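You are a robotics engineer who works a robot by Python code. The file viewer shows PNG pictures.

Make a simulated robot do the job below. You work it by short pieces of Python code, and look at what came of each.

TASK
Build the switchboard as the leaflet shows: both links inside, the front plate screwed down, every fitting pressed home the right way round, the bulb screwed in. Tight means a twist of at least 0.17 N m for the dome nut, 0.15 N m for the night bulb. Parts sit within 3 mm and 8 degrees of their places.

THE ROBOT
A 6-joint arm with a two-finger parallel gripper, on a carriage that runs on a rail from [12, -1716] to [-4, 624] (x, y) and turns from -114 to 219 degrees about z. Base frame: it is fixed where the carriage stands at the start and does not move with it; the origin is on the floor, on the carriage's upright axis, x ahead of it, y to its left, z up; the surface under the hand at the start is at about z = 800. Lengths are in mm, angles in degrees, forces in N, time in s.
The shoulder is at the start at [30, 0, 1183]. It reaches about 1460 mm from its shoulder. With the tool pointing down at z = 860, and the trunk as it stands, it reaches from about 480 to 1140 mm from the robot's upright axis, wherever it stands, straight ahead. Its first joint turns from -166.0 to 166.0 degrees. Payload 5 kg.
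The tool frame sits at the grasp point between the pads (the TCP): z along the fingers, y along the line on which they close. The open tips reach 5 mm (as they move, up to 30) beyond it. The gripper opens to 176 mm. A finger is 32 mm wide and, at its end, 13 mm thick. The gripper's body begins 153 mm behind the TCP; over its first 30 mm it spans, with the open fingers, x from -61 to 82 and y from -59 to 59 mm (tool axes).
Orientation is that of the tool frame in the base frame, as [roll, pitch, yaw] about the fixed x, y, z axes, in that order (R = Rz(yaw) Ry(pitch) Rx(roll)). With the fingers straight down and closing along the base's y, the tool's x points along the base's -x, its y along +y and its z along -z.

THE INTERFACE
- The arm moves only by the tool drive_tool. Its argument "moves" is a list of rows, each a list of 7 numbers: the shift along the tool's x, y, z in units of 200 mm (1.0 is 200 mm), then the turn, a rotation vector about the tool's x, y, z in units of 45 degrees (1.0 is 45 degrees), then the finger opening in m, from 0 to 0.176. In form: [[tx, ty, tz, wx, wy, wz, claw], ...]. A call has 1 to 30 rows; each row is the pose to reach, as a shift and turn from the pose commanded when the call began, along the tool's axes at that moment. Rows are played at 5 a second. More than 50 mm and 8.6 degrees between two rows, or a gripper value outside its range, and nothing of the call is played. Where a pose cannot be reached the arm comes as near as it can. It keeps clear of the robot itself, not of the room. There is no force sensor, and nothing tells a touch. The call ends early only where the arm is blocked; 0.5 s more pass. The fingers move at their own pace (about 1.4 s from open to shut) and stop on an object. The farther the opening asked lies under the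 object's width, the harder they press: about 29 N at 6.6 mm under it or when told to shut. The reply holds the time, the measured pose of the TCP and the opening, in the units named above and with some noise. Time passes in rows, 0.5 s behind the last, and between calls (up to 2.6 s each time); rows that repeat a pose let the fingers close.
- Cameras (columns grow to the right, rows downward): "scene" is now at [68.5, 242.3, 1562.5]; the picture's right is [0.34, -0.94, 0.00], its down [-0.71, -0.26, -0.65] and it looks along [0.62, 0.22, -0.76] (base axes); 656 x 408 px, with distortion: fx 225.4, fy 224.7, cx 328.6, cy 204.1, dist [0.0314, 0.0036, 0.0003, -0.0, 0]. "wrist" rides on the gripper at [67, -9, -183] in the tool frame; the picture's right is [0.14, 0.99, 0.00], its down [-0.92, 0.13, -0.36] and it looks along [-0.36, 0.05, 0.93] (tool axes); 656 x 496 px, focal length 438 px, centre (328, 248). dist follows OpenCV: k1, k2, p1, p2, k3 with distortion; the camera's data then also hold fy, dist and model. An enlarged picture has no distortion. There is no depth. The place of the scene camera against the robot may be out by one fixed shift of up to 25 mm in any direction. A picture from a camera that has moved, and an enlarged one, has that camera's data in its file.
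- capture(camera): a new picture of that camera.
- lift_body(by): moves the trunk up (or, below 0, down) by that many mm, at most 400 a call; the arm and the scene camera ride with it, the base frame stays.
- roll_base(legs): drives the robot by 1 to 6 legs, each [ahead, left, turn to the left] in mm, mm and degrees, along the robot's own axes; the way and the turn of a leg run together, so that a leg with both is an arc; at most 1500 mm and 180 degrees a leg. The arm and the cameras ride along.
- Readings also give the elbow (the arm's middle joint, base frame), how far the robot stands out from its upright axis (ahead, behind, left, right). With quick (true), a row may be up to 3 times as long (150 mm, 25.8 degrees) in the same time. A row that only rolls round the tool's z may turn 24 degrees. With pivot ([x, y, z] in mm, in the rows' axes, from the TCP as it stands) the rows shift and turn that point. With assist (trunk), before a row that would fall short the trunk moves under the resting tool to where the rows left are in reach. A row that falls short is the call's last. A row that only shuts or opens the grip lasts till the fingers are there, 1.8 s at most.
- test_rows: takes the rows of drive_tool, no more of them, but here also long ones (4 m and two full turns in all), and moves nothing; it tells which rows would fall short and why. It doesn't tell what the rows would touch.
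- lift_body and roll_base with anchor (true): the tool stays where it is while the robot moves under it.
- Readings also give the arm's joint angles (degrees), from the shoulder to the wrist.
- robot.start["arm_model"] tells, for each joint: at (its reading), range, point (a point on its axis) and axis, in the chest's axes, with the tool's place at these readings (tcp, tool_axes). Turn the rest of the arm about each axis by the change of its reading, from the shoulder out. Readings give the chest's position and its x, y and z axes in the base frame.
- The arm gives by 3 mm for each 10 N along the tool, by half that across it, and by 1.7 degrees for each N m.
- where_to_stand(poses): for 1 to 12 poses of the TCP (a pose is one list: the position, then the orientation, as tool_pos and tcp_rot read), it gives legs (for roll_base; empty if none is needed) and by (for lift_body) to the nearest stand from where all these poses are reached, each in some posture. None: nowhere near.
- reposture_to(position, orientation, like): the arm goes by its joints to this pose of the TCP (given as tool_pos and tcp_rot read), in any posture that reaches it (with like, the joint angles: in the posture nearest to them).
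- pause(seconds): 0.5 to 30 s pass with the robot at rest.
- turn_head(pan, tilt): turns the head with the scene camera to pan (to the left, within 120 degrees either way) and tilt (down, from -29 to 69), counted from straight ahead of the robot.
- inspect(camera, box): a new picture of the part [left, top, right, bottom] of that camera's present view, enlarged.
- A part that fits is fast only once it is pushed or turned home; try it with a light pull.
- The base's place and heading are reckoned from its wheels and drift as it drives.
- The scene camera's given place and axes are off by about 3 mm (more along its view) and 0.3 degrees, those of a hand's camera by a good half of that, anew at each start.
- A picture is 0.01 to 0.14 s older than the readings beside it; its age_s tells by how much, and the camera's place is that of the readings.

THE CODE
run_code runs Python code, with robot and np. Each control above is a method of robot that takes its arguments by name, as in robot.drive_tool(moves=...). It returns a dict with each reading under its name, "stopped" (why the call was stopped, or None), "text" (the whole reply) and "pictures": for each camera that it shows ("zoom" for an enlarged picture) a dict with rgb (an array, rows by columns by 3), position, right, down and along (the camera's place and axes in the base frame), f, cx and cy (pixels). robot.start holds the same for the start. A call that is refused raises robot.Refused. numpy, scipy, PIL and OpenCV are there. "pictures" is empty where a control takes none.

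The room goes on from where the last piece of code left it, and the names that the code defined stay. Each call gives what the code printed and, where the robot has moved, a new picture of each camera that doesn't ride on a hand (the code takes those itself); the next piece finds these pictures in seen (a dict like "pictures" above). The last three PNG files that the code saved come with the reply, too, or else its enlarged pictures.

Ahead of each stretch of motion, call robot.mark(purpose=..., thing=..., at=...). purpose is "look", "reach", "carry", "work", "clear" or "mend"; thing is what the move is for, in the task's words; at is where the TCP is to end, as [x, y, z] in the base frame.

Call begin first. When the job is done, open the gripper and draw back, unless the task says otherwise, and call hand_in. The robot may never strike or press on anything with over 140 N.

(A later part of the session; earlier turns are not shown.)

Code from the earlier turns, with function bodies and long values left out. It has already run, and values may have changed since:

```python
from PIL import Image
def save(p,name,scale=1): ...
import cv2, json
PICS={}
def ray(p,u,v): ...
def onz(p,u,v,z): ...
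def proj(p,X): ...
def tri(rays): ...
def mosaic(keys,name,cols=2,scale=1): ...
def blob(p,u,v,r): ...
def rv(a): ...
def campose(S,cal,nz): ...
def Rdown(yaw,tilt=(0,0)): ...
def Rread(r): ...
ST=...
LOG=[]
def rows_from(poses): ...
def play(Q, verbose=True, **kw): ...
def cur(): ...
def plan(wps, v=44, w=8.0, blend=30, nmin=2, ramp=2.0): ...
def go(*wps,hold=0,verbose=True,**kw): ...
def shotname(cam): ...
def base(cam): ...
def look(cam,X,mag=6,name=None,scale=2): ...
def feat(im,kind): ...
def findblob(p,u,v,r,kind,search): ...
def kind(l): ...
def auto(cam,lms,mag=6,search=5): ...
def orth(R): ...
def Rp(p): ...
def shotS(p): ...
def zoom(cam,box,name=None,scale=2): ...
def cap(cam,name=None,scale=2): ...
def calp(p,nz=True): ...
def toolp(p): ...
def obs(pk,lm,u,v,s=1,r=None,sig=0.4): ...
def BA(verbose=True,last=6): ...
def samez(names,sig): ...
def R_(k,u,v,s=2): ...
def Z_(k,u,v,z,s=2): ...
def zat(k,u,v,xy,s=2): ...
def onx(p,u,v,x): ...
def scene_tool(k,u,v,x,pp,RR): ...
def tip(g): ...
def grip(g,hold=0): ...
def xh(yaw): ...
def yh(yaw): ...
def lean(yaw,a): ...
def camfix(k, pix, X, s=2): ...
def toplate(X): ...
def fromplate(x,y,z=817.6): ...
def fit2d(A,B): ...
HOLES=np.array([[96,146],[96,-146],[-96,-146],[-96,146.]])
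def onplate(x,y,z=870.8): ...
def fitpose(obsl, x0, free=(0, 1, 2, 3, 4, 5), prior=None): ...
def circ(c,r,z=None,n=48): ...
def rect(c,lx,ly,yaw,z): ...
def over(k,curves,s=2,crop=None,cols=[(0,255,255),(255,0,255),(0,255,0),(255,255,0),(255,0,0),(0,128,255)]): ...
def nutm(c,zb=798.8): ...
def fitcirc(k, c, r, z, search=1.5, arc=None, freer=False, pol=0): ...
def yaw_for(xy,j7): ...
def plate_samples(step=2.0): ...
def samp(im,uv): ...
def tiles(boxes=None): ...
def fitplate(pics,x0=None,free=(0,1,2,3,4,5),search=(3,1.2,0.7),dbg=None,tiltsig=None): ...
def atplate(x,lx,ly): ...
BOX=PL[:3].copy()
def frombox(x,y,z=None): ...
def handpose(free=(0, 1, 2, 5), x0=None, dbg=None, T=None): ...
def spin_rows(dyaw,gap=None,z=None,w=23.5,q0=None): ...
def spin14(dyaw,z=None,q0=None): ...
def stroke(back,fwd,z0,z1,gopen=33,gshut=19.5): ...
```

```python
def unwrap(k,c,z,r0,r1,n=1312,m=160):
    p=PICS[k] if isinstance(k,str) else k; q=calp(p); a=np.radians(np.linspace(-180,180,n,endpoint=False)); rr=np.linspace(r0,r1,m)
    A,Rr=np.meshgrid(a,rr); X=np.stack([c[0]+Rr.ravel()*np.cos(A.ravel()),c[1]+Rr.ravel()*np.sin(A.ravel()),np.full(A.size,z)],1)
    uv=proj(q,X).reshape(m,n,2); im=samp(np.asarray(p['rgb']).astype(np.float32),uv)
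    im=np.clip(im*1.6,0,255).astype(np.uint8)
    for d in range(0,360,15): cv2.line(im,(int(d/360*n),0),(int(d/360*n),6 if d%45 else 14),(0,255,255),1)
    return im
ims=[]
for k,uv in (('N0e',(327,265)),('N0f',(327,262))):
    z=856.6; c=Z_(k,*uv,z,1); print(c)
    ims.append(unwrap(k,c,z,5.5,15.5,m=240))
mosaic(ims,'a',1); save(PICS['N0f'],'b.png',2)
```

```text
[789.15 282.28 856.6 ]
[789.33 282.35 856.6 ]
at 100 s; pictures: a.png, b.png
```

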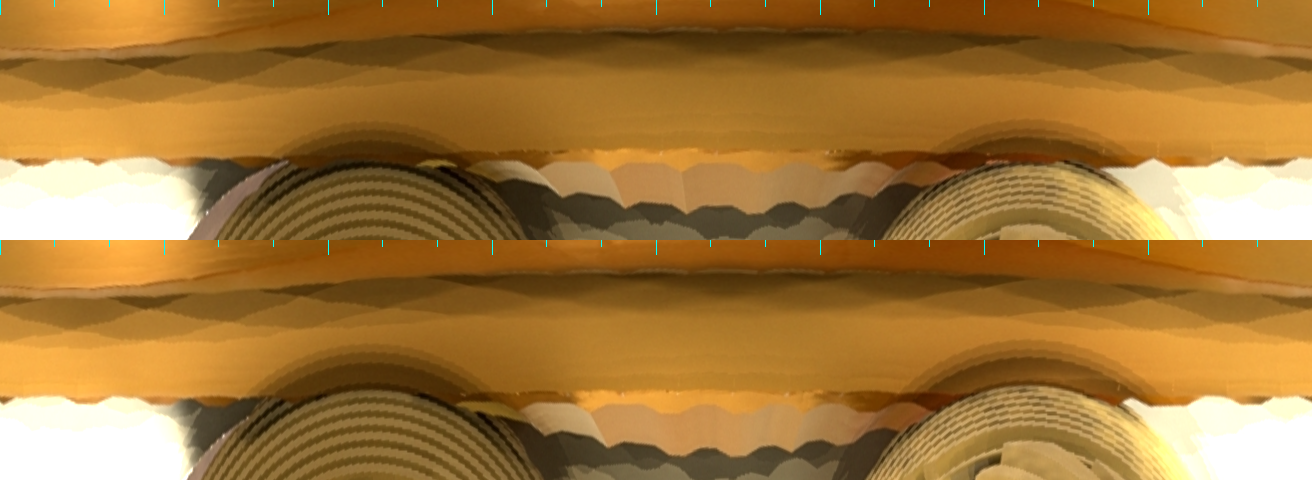

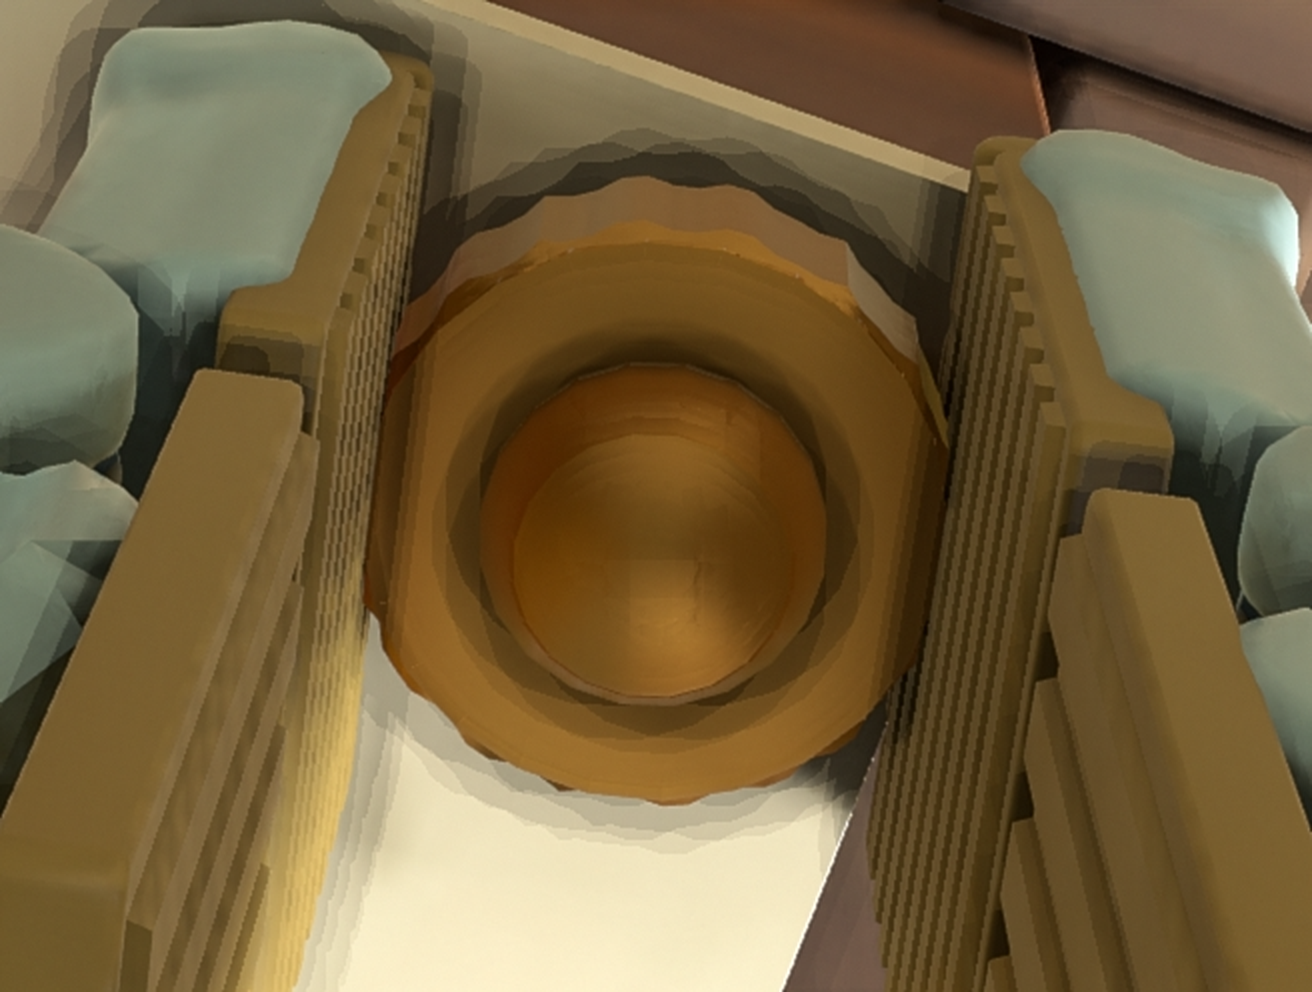

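```python
def spin14(dyaw,z=None,q0=None):
    q=cur() if q0 is None else np.array(q0,float); L=abs(dyaw)
    n=max(2,int(np.ceil(L/23.85+0.3))); sp=np.ones(n); sp[[0,-1]]=0.85
    s=np.cumsum(sp)/sp.sum(); Q=np.tile(q,(n,1)); Q[:,3]=q[3]+dyaw*s
    if z is not None: Q[:,2]=q[2]+(z-q[2])*s
    return Q
def release_go(gopen,*wps,dz=0,**kw):
    # open in place, then leave along the waypoints, all in one call
    q=cur(); q[4]=gopen; q[2]+=dz; old=dict(ST); ST['gap']=gopen; ST['p']=q[:3].copy()
    Q=plan(wps,**kw); ST.update(old)
    return play(np.vstack([q,Q]) if dz==0 else np.vstack([q,q,Q]))
p=ST['p'].copy(); c=np.array([613.9,215.5,808.8])
robot.mark(purpose='reach',thing='dome nut',at=[c[0],c[1],829.5])
release_go(35,[p[0],p[1],912,16],[c[0],c[1],912,88],[c[0],c[1],858,92],blend=22)
PICS['N1h']=look('wrist',c,6); f=fitcirc('N1h',c,11.05,808.3,freer=True); print(f)
Image.fromarray(over('N1h',[circ(f[0],f[1])],2)).save('a.png'); cap('wrist','b')
SF=fitplate([look('scene',BOX,5.5,'c')],x0=[692.6,427.8,846.75,0,0,0.42],free=(0,1,2,5)); print(SF)
```

```text
t 103.3 cmd [613.9 215.5 858.   92.   35. ] err [-0.5  1.4  0.4] rot [ 0.2   0.01 -0.1 ] gap 35.1 j7 70.3 
(array([613.2 , 214.85, 808.3 ]), np.float64(11.550000000000015), 8.52208486750768)
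(array([693.19, 428.61, 847.04,   0.  ,   0.  ,   0.41]), 621, 0.029)
at 103 s; pictures: scene, a.png, b.png, c.png
```

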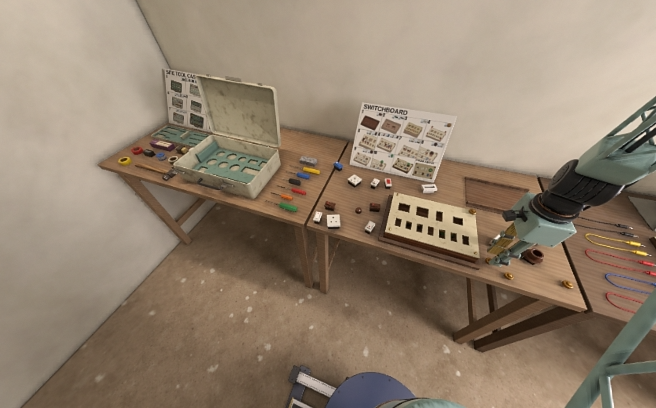

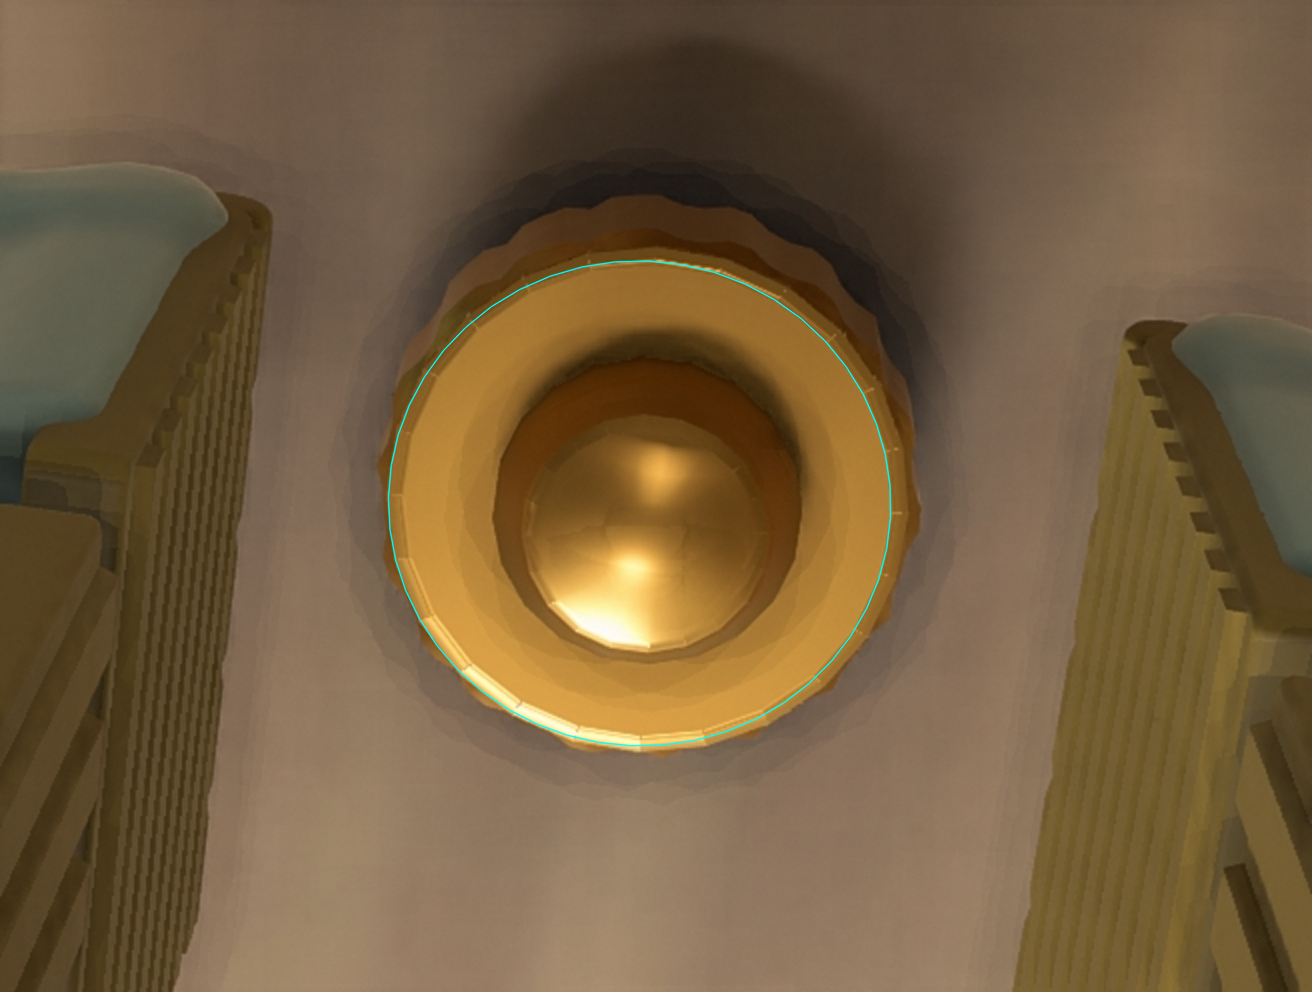

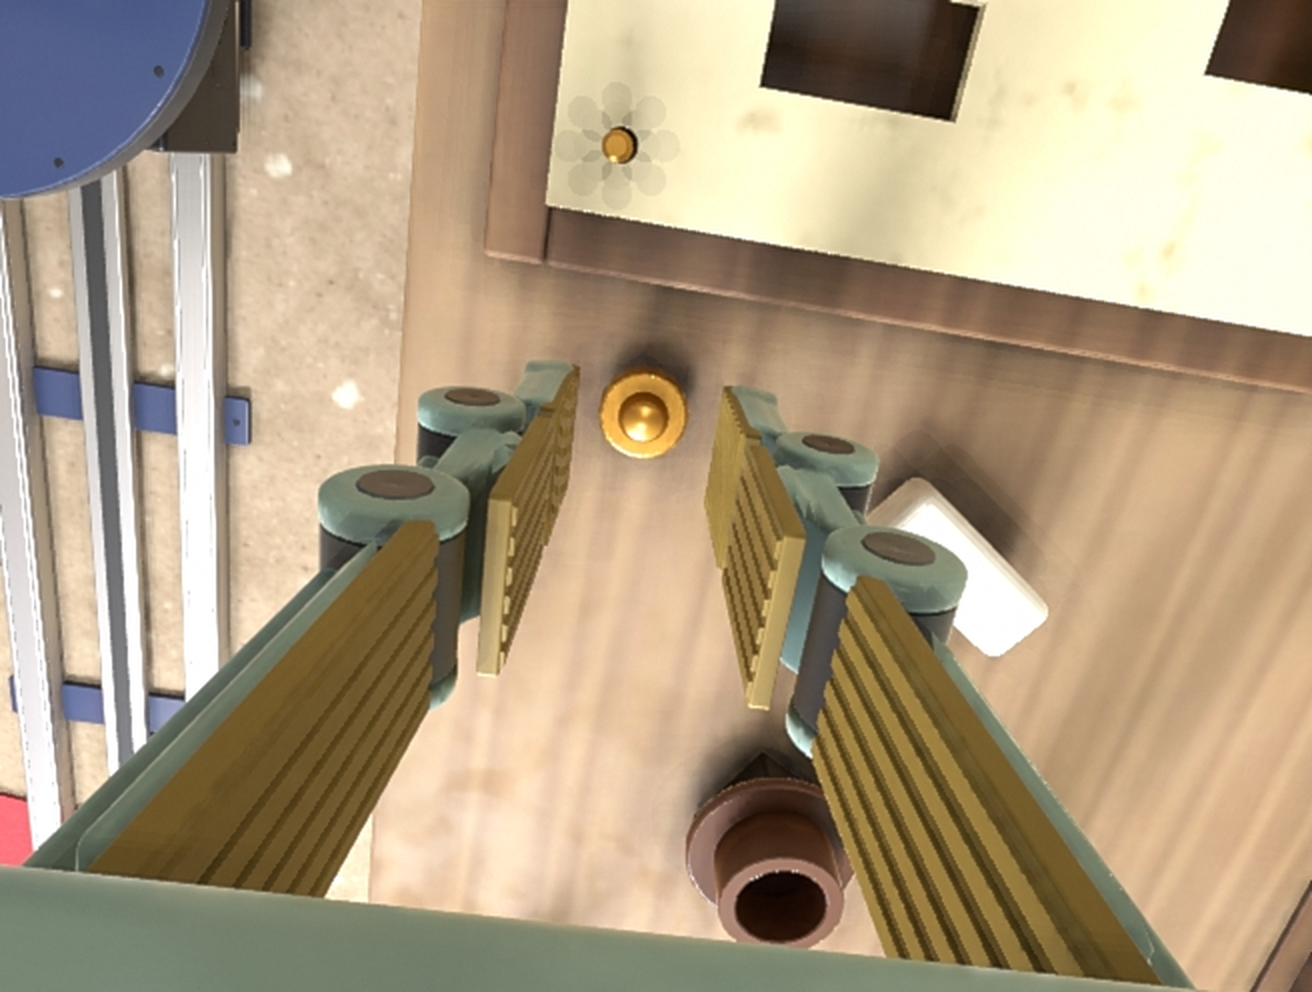

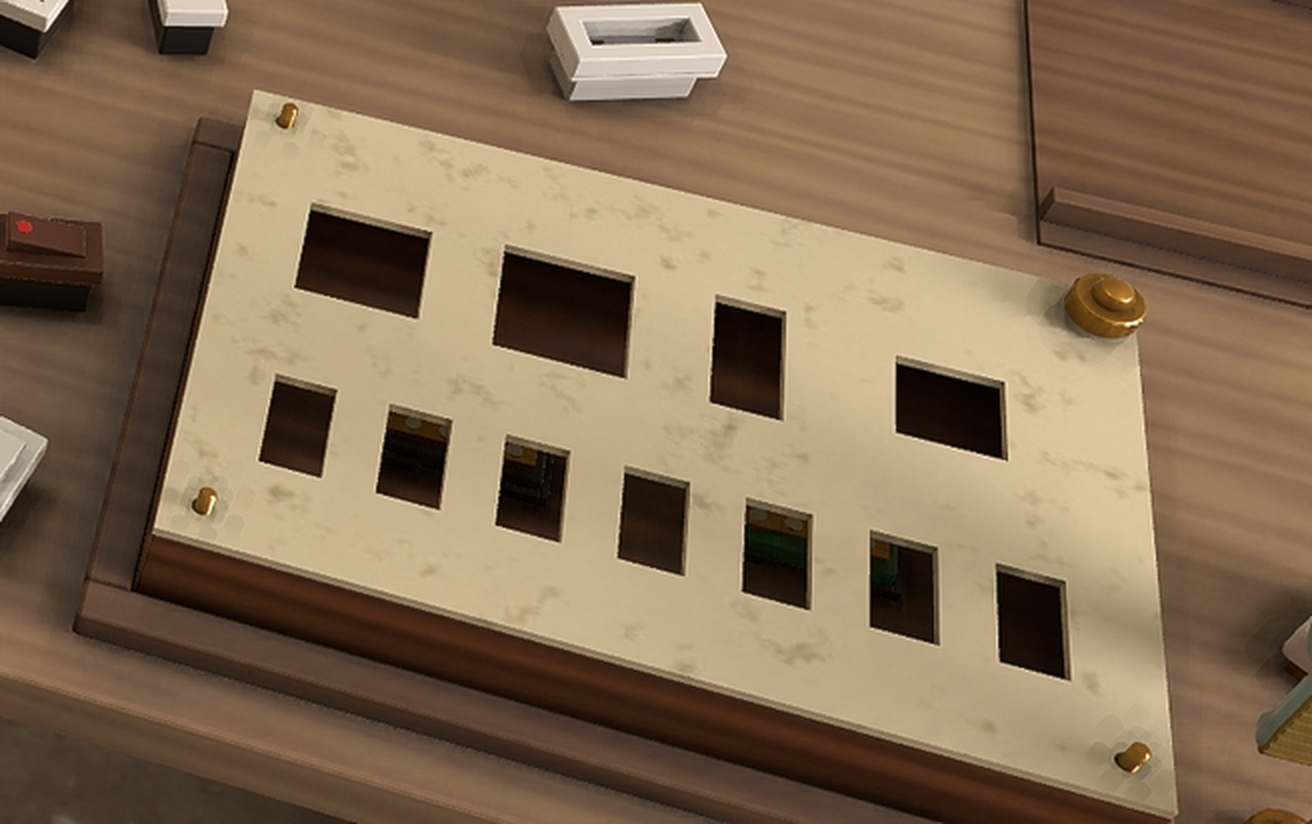

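```python
BOX=np.array([692.9,428.55,845.9]); BOXYAW=0.42
print('nut',Z_('N1h',646.5,499.5,808.3))
PICS['W35s']=look('wrist',frombox(-96,-146,850),10)
x,loc=handpose(free=(0,1,2,5)); h=atplate(x,-96,-146); print(h,fitcirc('W35s',h,2.0,h[2]+8.6,1.2,freer=True),fitcirc('W35s',h,3.6,h[2],0.6,freer=True))
PICS['W35h']=zoom('wrist',[325,360,475,474]);PICS['W35f']=zoom('wrist',[415,225,555,340])
mosaic([over('W35s',[circ(h,3.6),circ(h,2,h[2]+8.6)],1),'W35h','W35f'],'a')
fs=SF[0]; ims=[]
for k,(lx,ly) in zip('abcd',HOLES):
    hs=atplate(fs,lx,ly); PICS['S35'+k]=look('scene',hs,24)
    ims.append(over('S35'+k,[circ(hs,3.6),circ(hs,3),circ(hs,2,hs[2]+8.6)] if k!='b' else nutm(hs,hs[2]),5 if k!='b' else 2.5,(hs+[0,0,5],500,400)))
mosaic(ims,'b')
```

```text
nut [613.45 215.28 808.3 ]
plate as seen [693.07 428.89 847.39   0.     0.     0.48] 118 0.014 | TCP on plate [ -80.94 -212.72   10.61]
[598.29 282.09 847.39] (array([597.69, 281.84, 855.99]), np.float64(1.9500000000000004), 9.048043937057807) (array([598.34, 282.14, 847.39]), np.float64(3.5499999999999985), 12.838864512284646)
at 103 s; pictures: a.png, b.png
```

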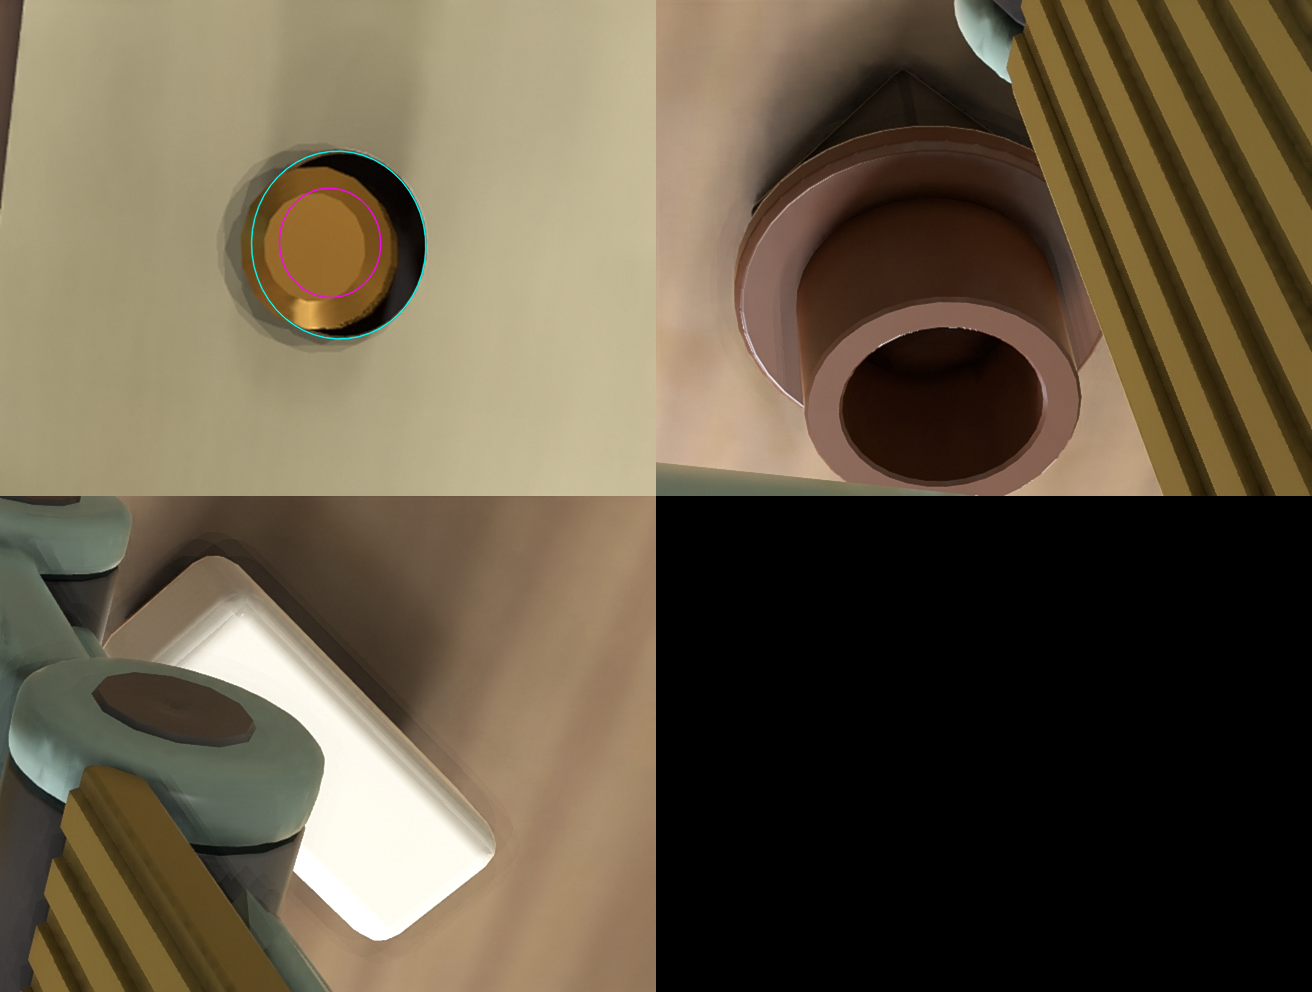

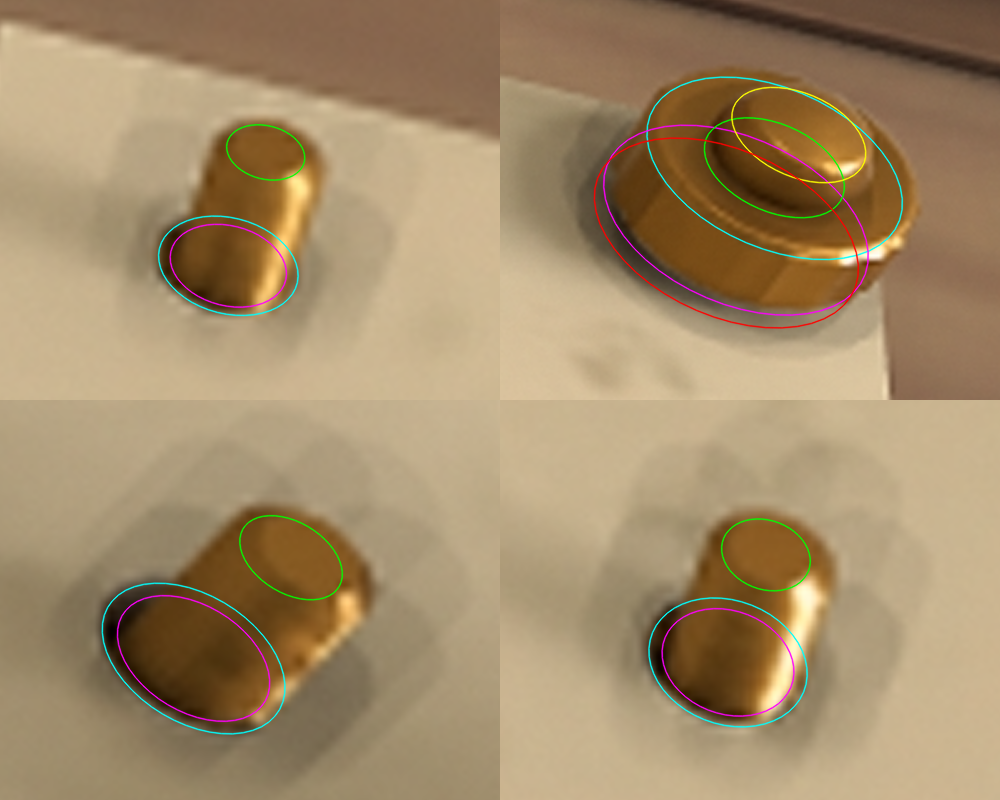

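```python
SOFF={'NL':(-96.5,145.9),'FL':(95.55,145.9),'NR':(-96.62,-146.27)}
def nut_pick(c,ztab):
    go([c[0],c[1],ztab+30.9,ST['yaw'],33],v=16)
    r=grip(19.5); assert 22<r['finger_gap']<27
def nut_carry(stud,j7=-67):
    s=frombox(*SOFF[stud]); p=ST['p'].copy(); y0=yaw_for(s,j7); ya=ST['yaw']
    robot.mark(purpose='carry',thing='dome nut',at=[s[0],s[1],882])
    go([p[0],p[1],912,ya+np.clip((y0-ya)*0.12,-12,12)],[s[0],s[1],912,y0],[s[0],s[1],892],blend=22)
nut_pick([613.45,215.55],799.3)
nut_carry('NL')
x,loc=handpose(); PICS['N1c']=zoom('wrist',[267,180,377,263],'a'); look('scene',frombox(-96,146,862),14,'b')
```

```text
t 104.5 cmd [613.45 215.55 830.2   92.    33.  ] err [ 0.15 -0.45  0.5 ] rot [ 0.2   0.01 -0.1 ] gap 33.8 j7 70.3 
t 105.7 cmd [613.45 215.55 830.2   92.    19.5 ] err [-0.05 -0.45  0.6 ] rot [ 0.2   0.01 -0.2 ] gap 24.9 j7 70.3 
t 111.2 cmd [595.33 573.74 892.   263.76  19.5 ] err [ 1.47 -0.34  2.4 ] rot [ 0.29 -0.13 -0.16] gap 24.9 j7 -67.4 
plate as seen [693.53 429.23 846.75   0.     0.     0.43] 282 0.017 | TCP on plate [-97.12 145.24  45.25]
at 111 s; pictures: scene, a.png, b.png
```

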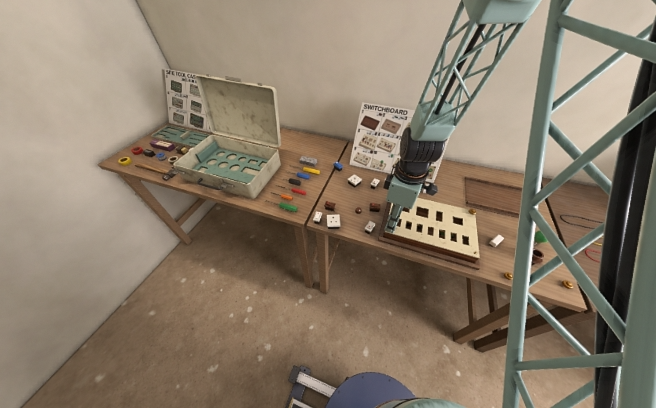

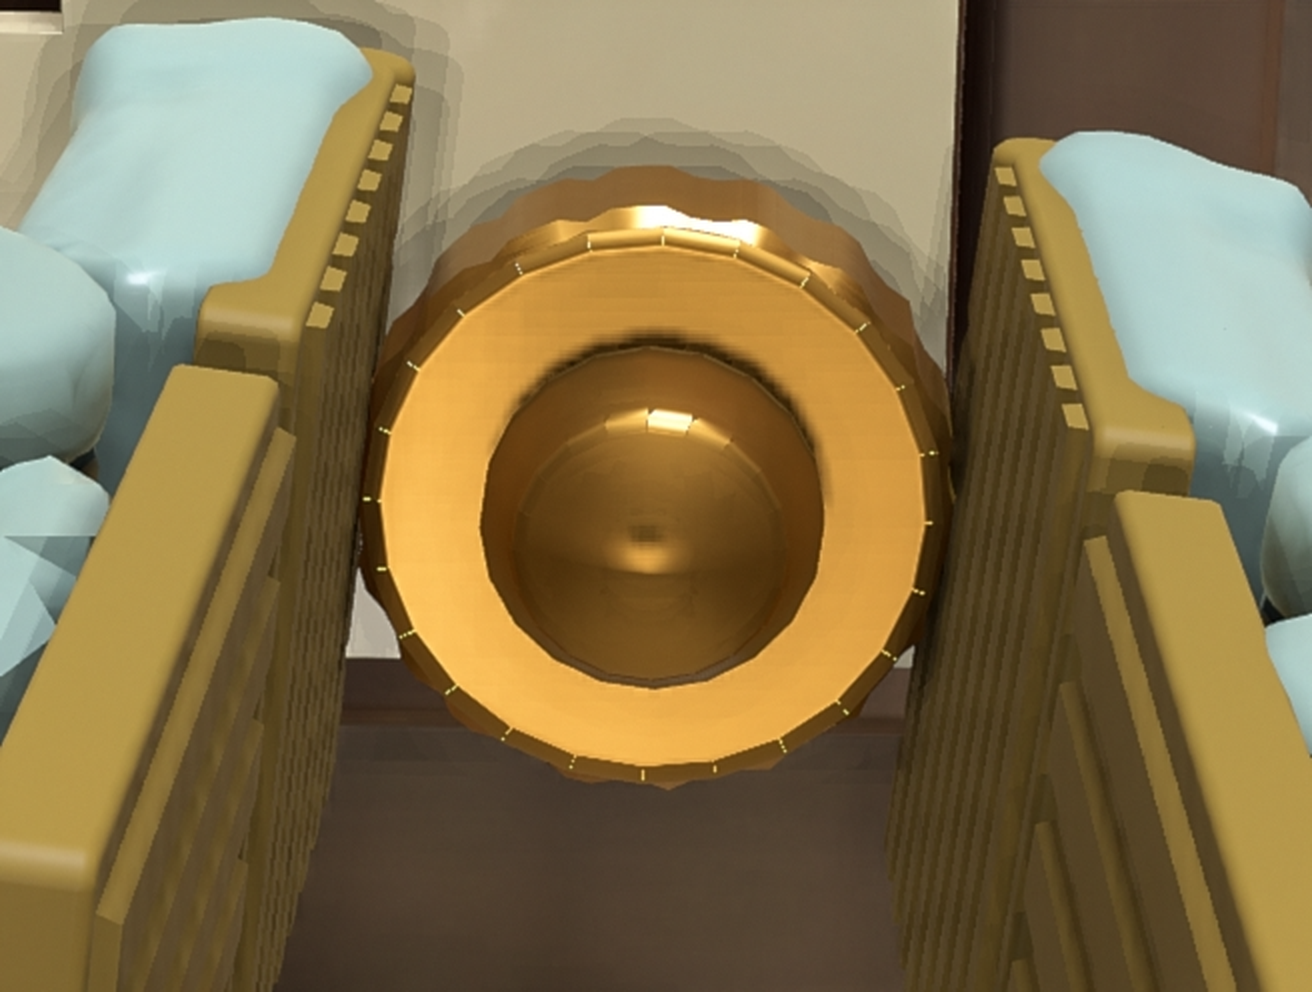

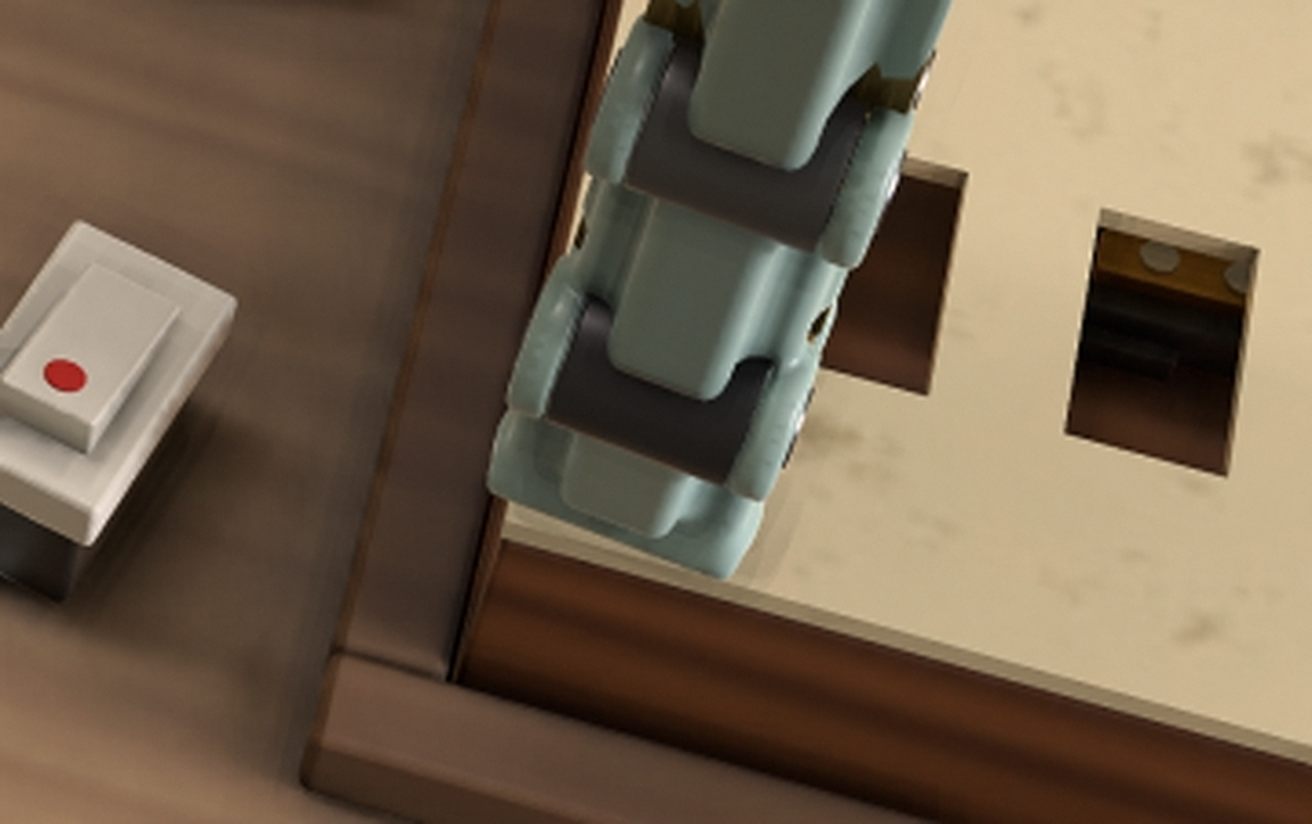

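```python
def nut_start(stud,loc,off):
    tgt=np.array(SOFF[stud])-0.6*off*xh(ST['yaw']-BOXYAW)[:2]; d=rv([0,0,BOXYAW])@[*(tgt-loc[:2]),0]
    zp=ST['p'][2]-loc[2]; p=ST['p']+d
    robot.mark(purpose='work',thing='dome nut',at=[p[0],p[1],zp+31])
    Q=plan([[p[0],p[1],zp+41],[p[0],p[1],zp+34.6]],v=4,blend=1)
    q=Q[-1].copy(); q[:2]+=0.6*off*xh(ST['yaw'])[:2]; q[3]-=7; q[2]-=0.1
    play(np.vstack([Q,q,spin14(-223,zp+33.7,q)]))
    return zp
zp=nut_start('NL',loc,0.5)
x,loc=handpose(); zoom('wrist',[267,180,377,263],'a'); look('scene',frombox(-96,146,858),14,'b');
```

```text
t 115.2 cmd [595.95 574.41 880.45  33.76  19.5 ] err [ 1.65 -0.31  2.55] rot [ 0.08  0.06 -0.06] gap 23.6 j7 163.3 
plate as seen [692.17 428.62 845.59   0.     0.     0.26] 355 0.016 | TCP on plate [-95.57 146.21  34.86]
at 115 s; pictures: scene, a.png, b.png
```

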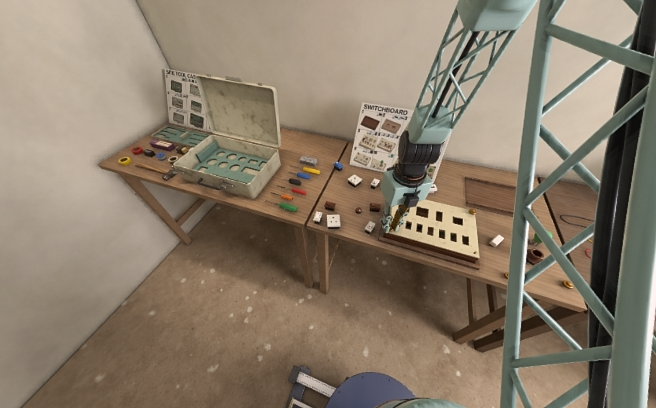

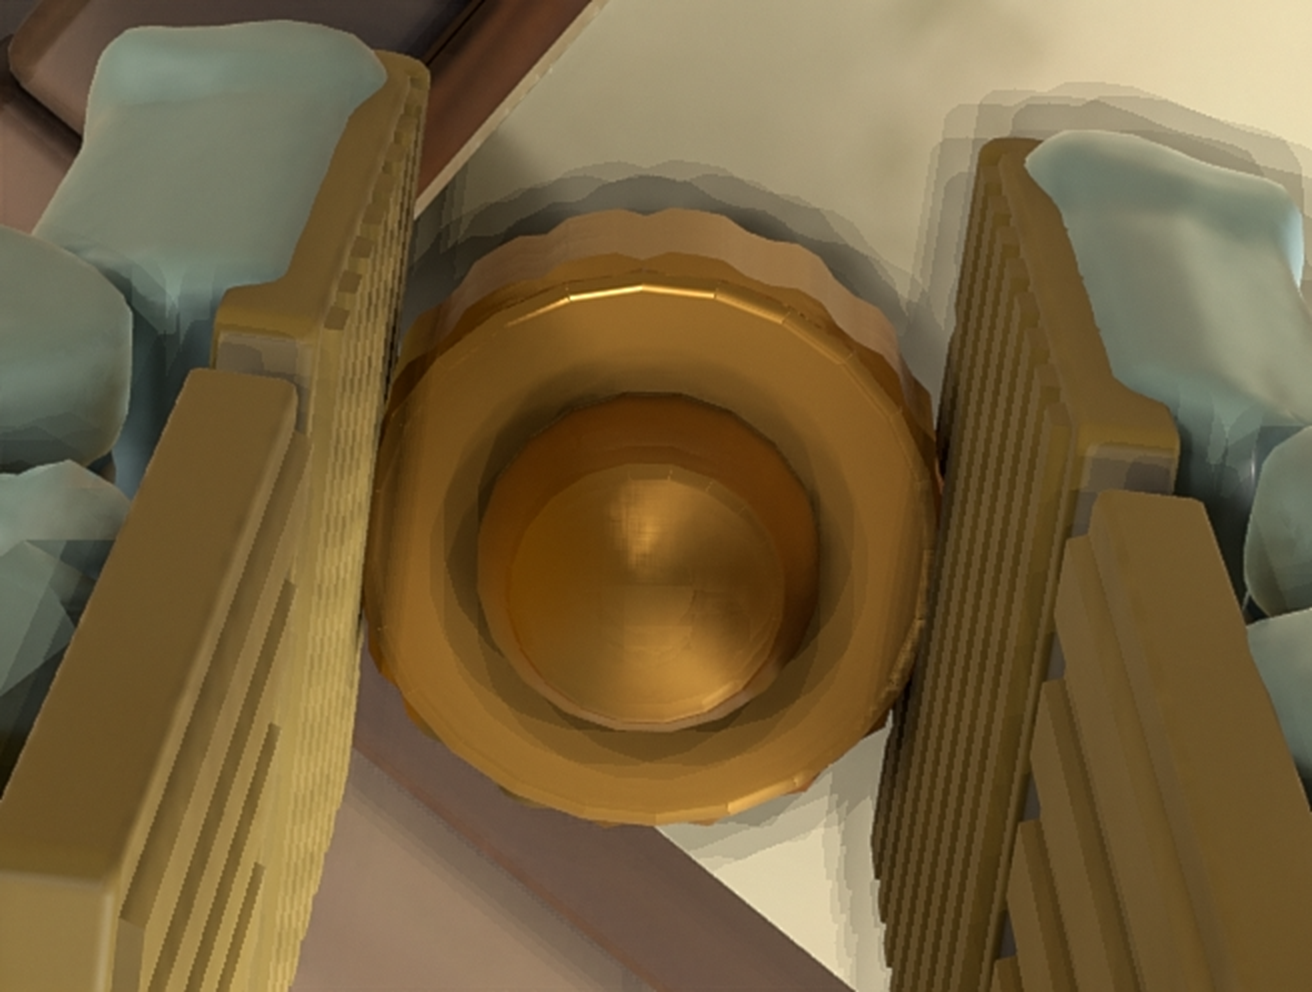

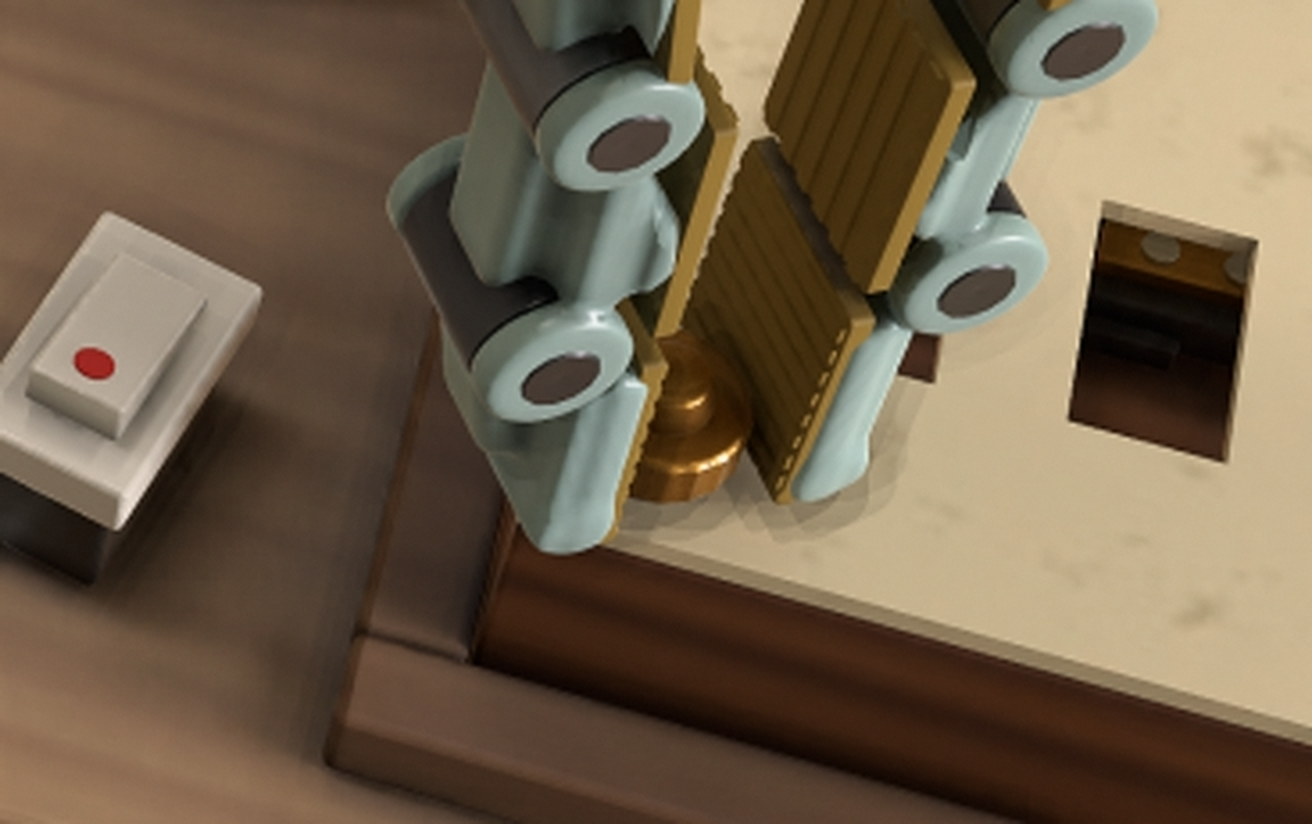

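```python
def stroke(back,fwd,z0,z1,gopen=33,gshut=19.5,dxy=(0,0)):
    q=cur(); q[4]=gopen; A=spin14(back,z0,q); A[:,:2]+=np.outer(np.arange(1,len(A)+1)/len(A),dxy); q2=A[-1].copy(); q2[4]=gshut
    if fwd==0: return play(np.vstack([q,A,q2]))
    return play(np.vstack([q,A,q2,spin14(-fwd,z1,q2)]))
def nutview(stud,name):
    PICS[name+'w']=zoom('wrist',[267,180,377,263]); PICS[name+'s']=look('scene',frombox(*SOFF[stud],853),28)
    return [PICS[name+'w']['rgb'][40:452],PICS[name+'s']['rgb']]
zp=846.2; V=[]
stroke(326,326,zp+34.3,zp+32.9,dxy=(-0.5,-0.2)); x,loc=handpose(); V+=nutview('NL','n2a')
assert loc[2]<34.5 and 22.5<LOG[-1]['gap']<25.3
stroke(326,326,zp+33.1,zp+31.8); x,loc=handpose(); V+=nutview('NL','n2b')
stroke(326,326,zp+32.0,zp+30.8); x,loc=handpose(); V+=nutview('NL','n2c')
mosaic(V,'a')
```

```text
t 124.3 cmd [595.45 574.21 879.1   33.76  19.5 ] err [-1.15  0.09  0.5 ] rot [-0.08  0.31 -0.16] gap 23.6 j7 163.6 
plate as seen [693.29 429.46 847.44   0.     0.     0.31] 344 0.021 | TCP on plate [-97.06 145.27  31.66]
t 133.6 cmd [595.45 574.21 878.    33.76  19.5 ] err [-0.05 -0.71  1.  ] rot [-0.03  0.22 -0.16] gap 24.5 j7 164.4 
plate as seen [693.61 429.38 846.31   0.     0.     0.57] 344 0.027 | TCP on plate [-96.71 145.8   31.69]
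t 142.6 cmd [595.45 574.21 877.    33.76  19.5 ] err [-0.45  0.09  0.2 ] rot [-0.06  0.08  0.04] gap 24.7 j7 163.7 
plate as seen [692.34 428.9  846.58   0.     0.     0.3 ] 339 0.021 | TCP on plate [-96.13 145.81  30.42]
at 143 s; pictures: scene, a.png
```

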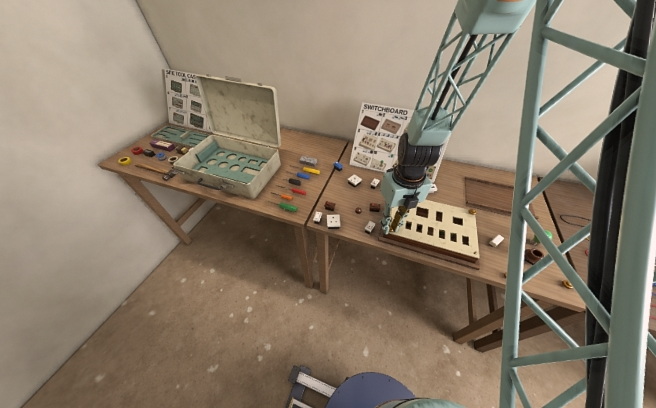

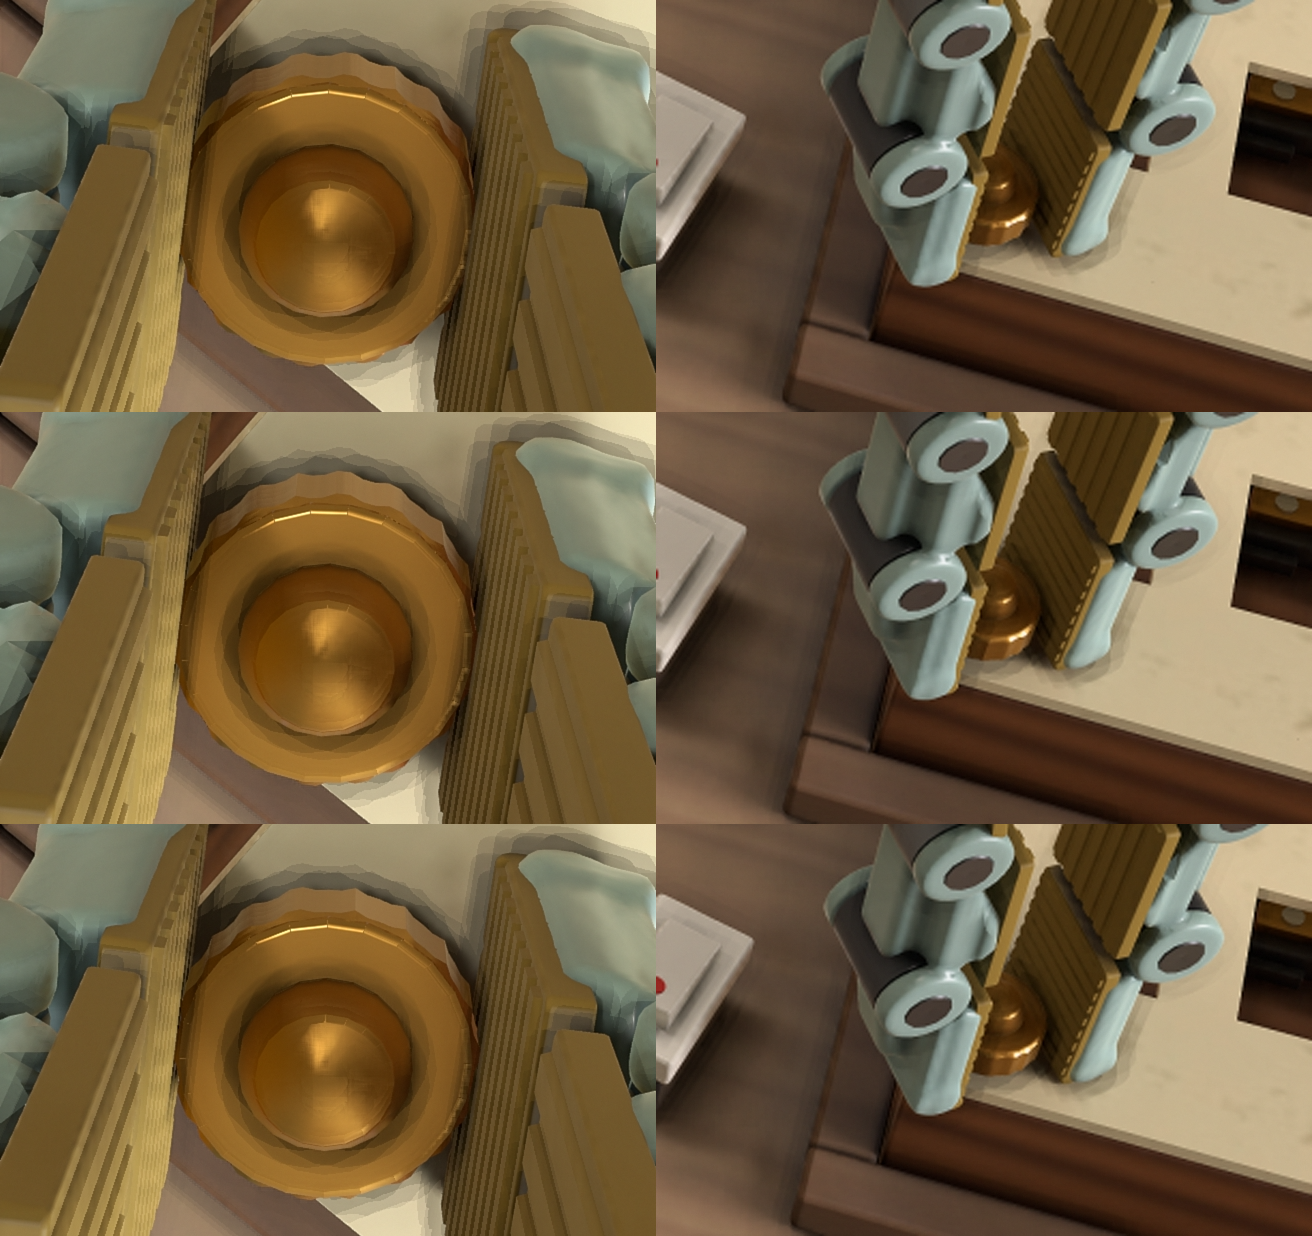

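```python
def laststroke(stud,zp,name,parts=(286,40)):
    V=[]
    stroke(326,0,zp+31.6,0,gshut=16.5); V+=nutview(stud,name+'0')
    for i,a in enumerate(parts):
        play(spin14(-a,zp+30.9)); V+=nutview(stud,name+str(i+1))
    handpose(); mosaic(V,'a')
laststroke('NL',zp,'n2d')
```

```text
t 147.6 cmd [595.45 574.21 877.8  359.76  16.5 ] err [ 1.25 -0.31  0.6 ] rot [-0.3   0.1   0.24] gap 24.7 j7 -161.9 
t 151.5 cmd [595.45 574.21 877.1   73.76  16.5 ] err [0.95 0.99 0.8 ] rot [-0.06 -0.19  0.04] gap 24.7 j7 124.3 
t 152.3 cmd [595.45 574.21 877.1   33.76  16.5 ] err [1.05 0.69 0.8 ] rot [0.   0.   0.54] gap 24.7 j7 163.2 
plate as seen [690.32 427.58 846.68   0.     0.    -0.54] 338 0.022 | TCP on plate [-96.26 145.72  30.42]
at 152 s; pictures: scene, a.png
```

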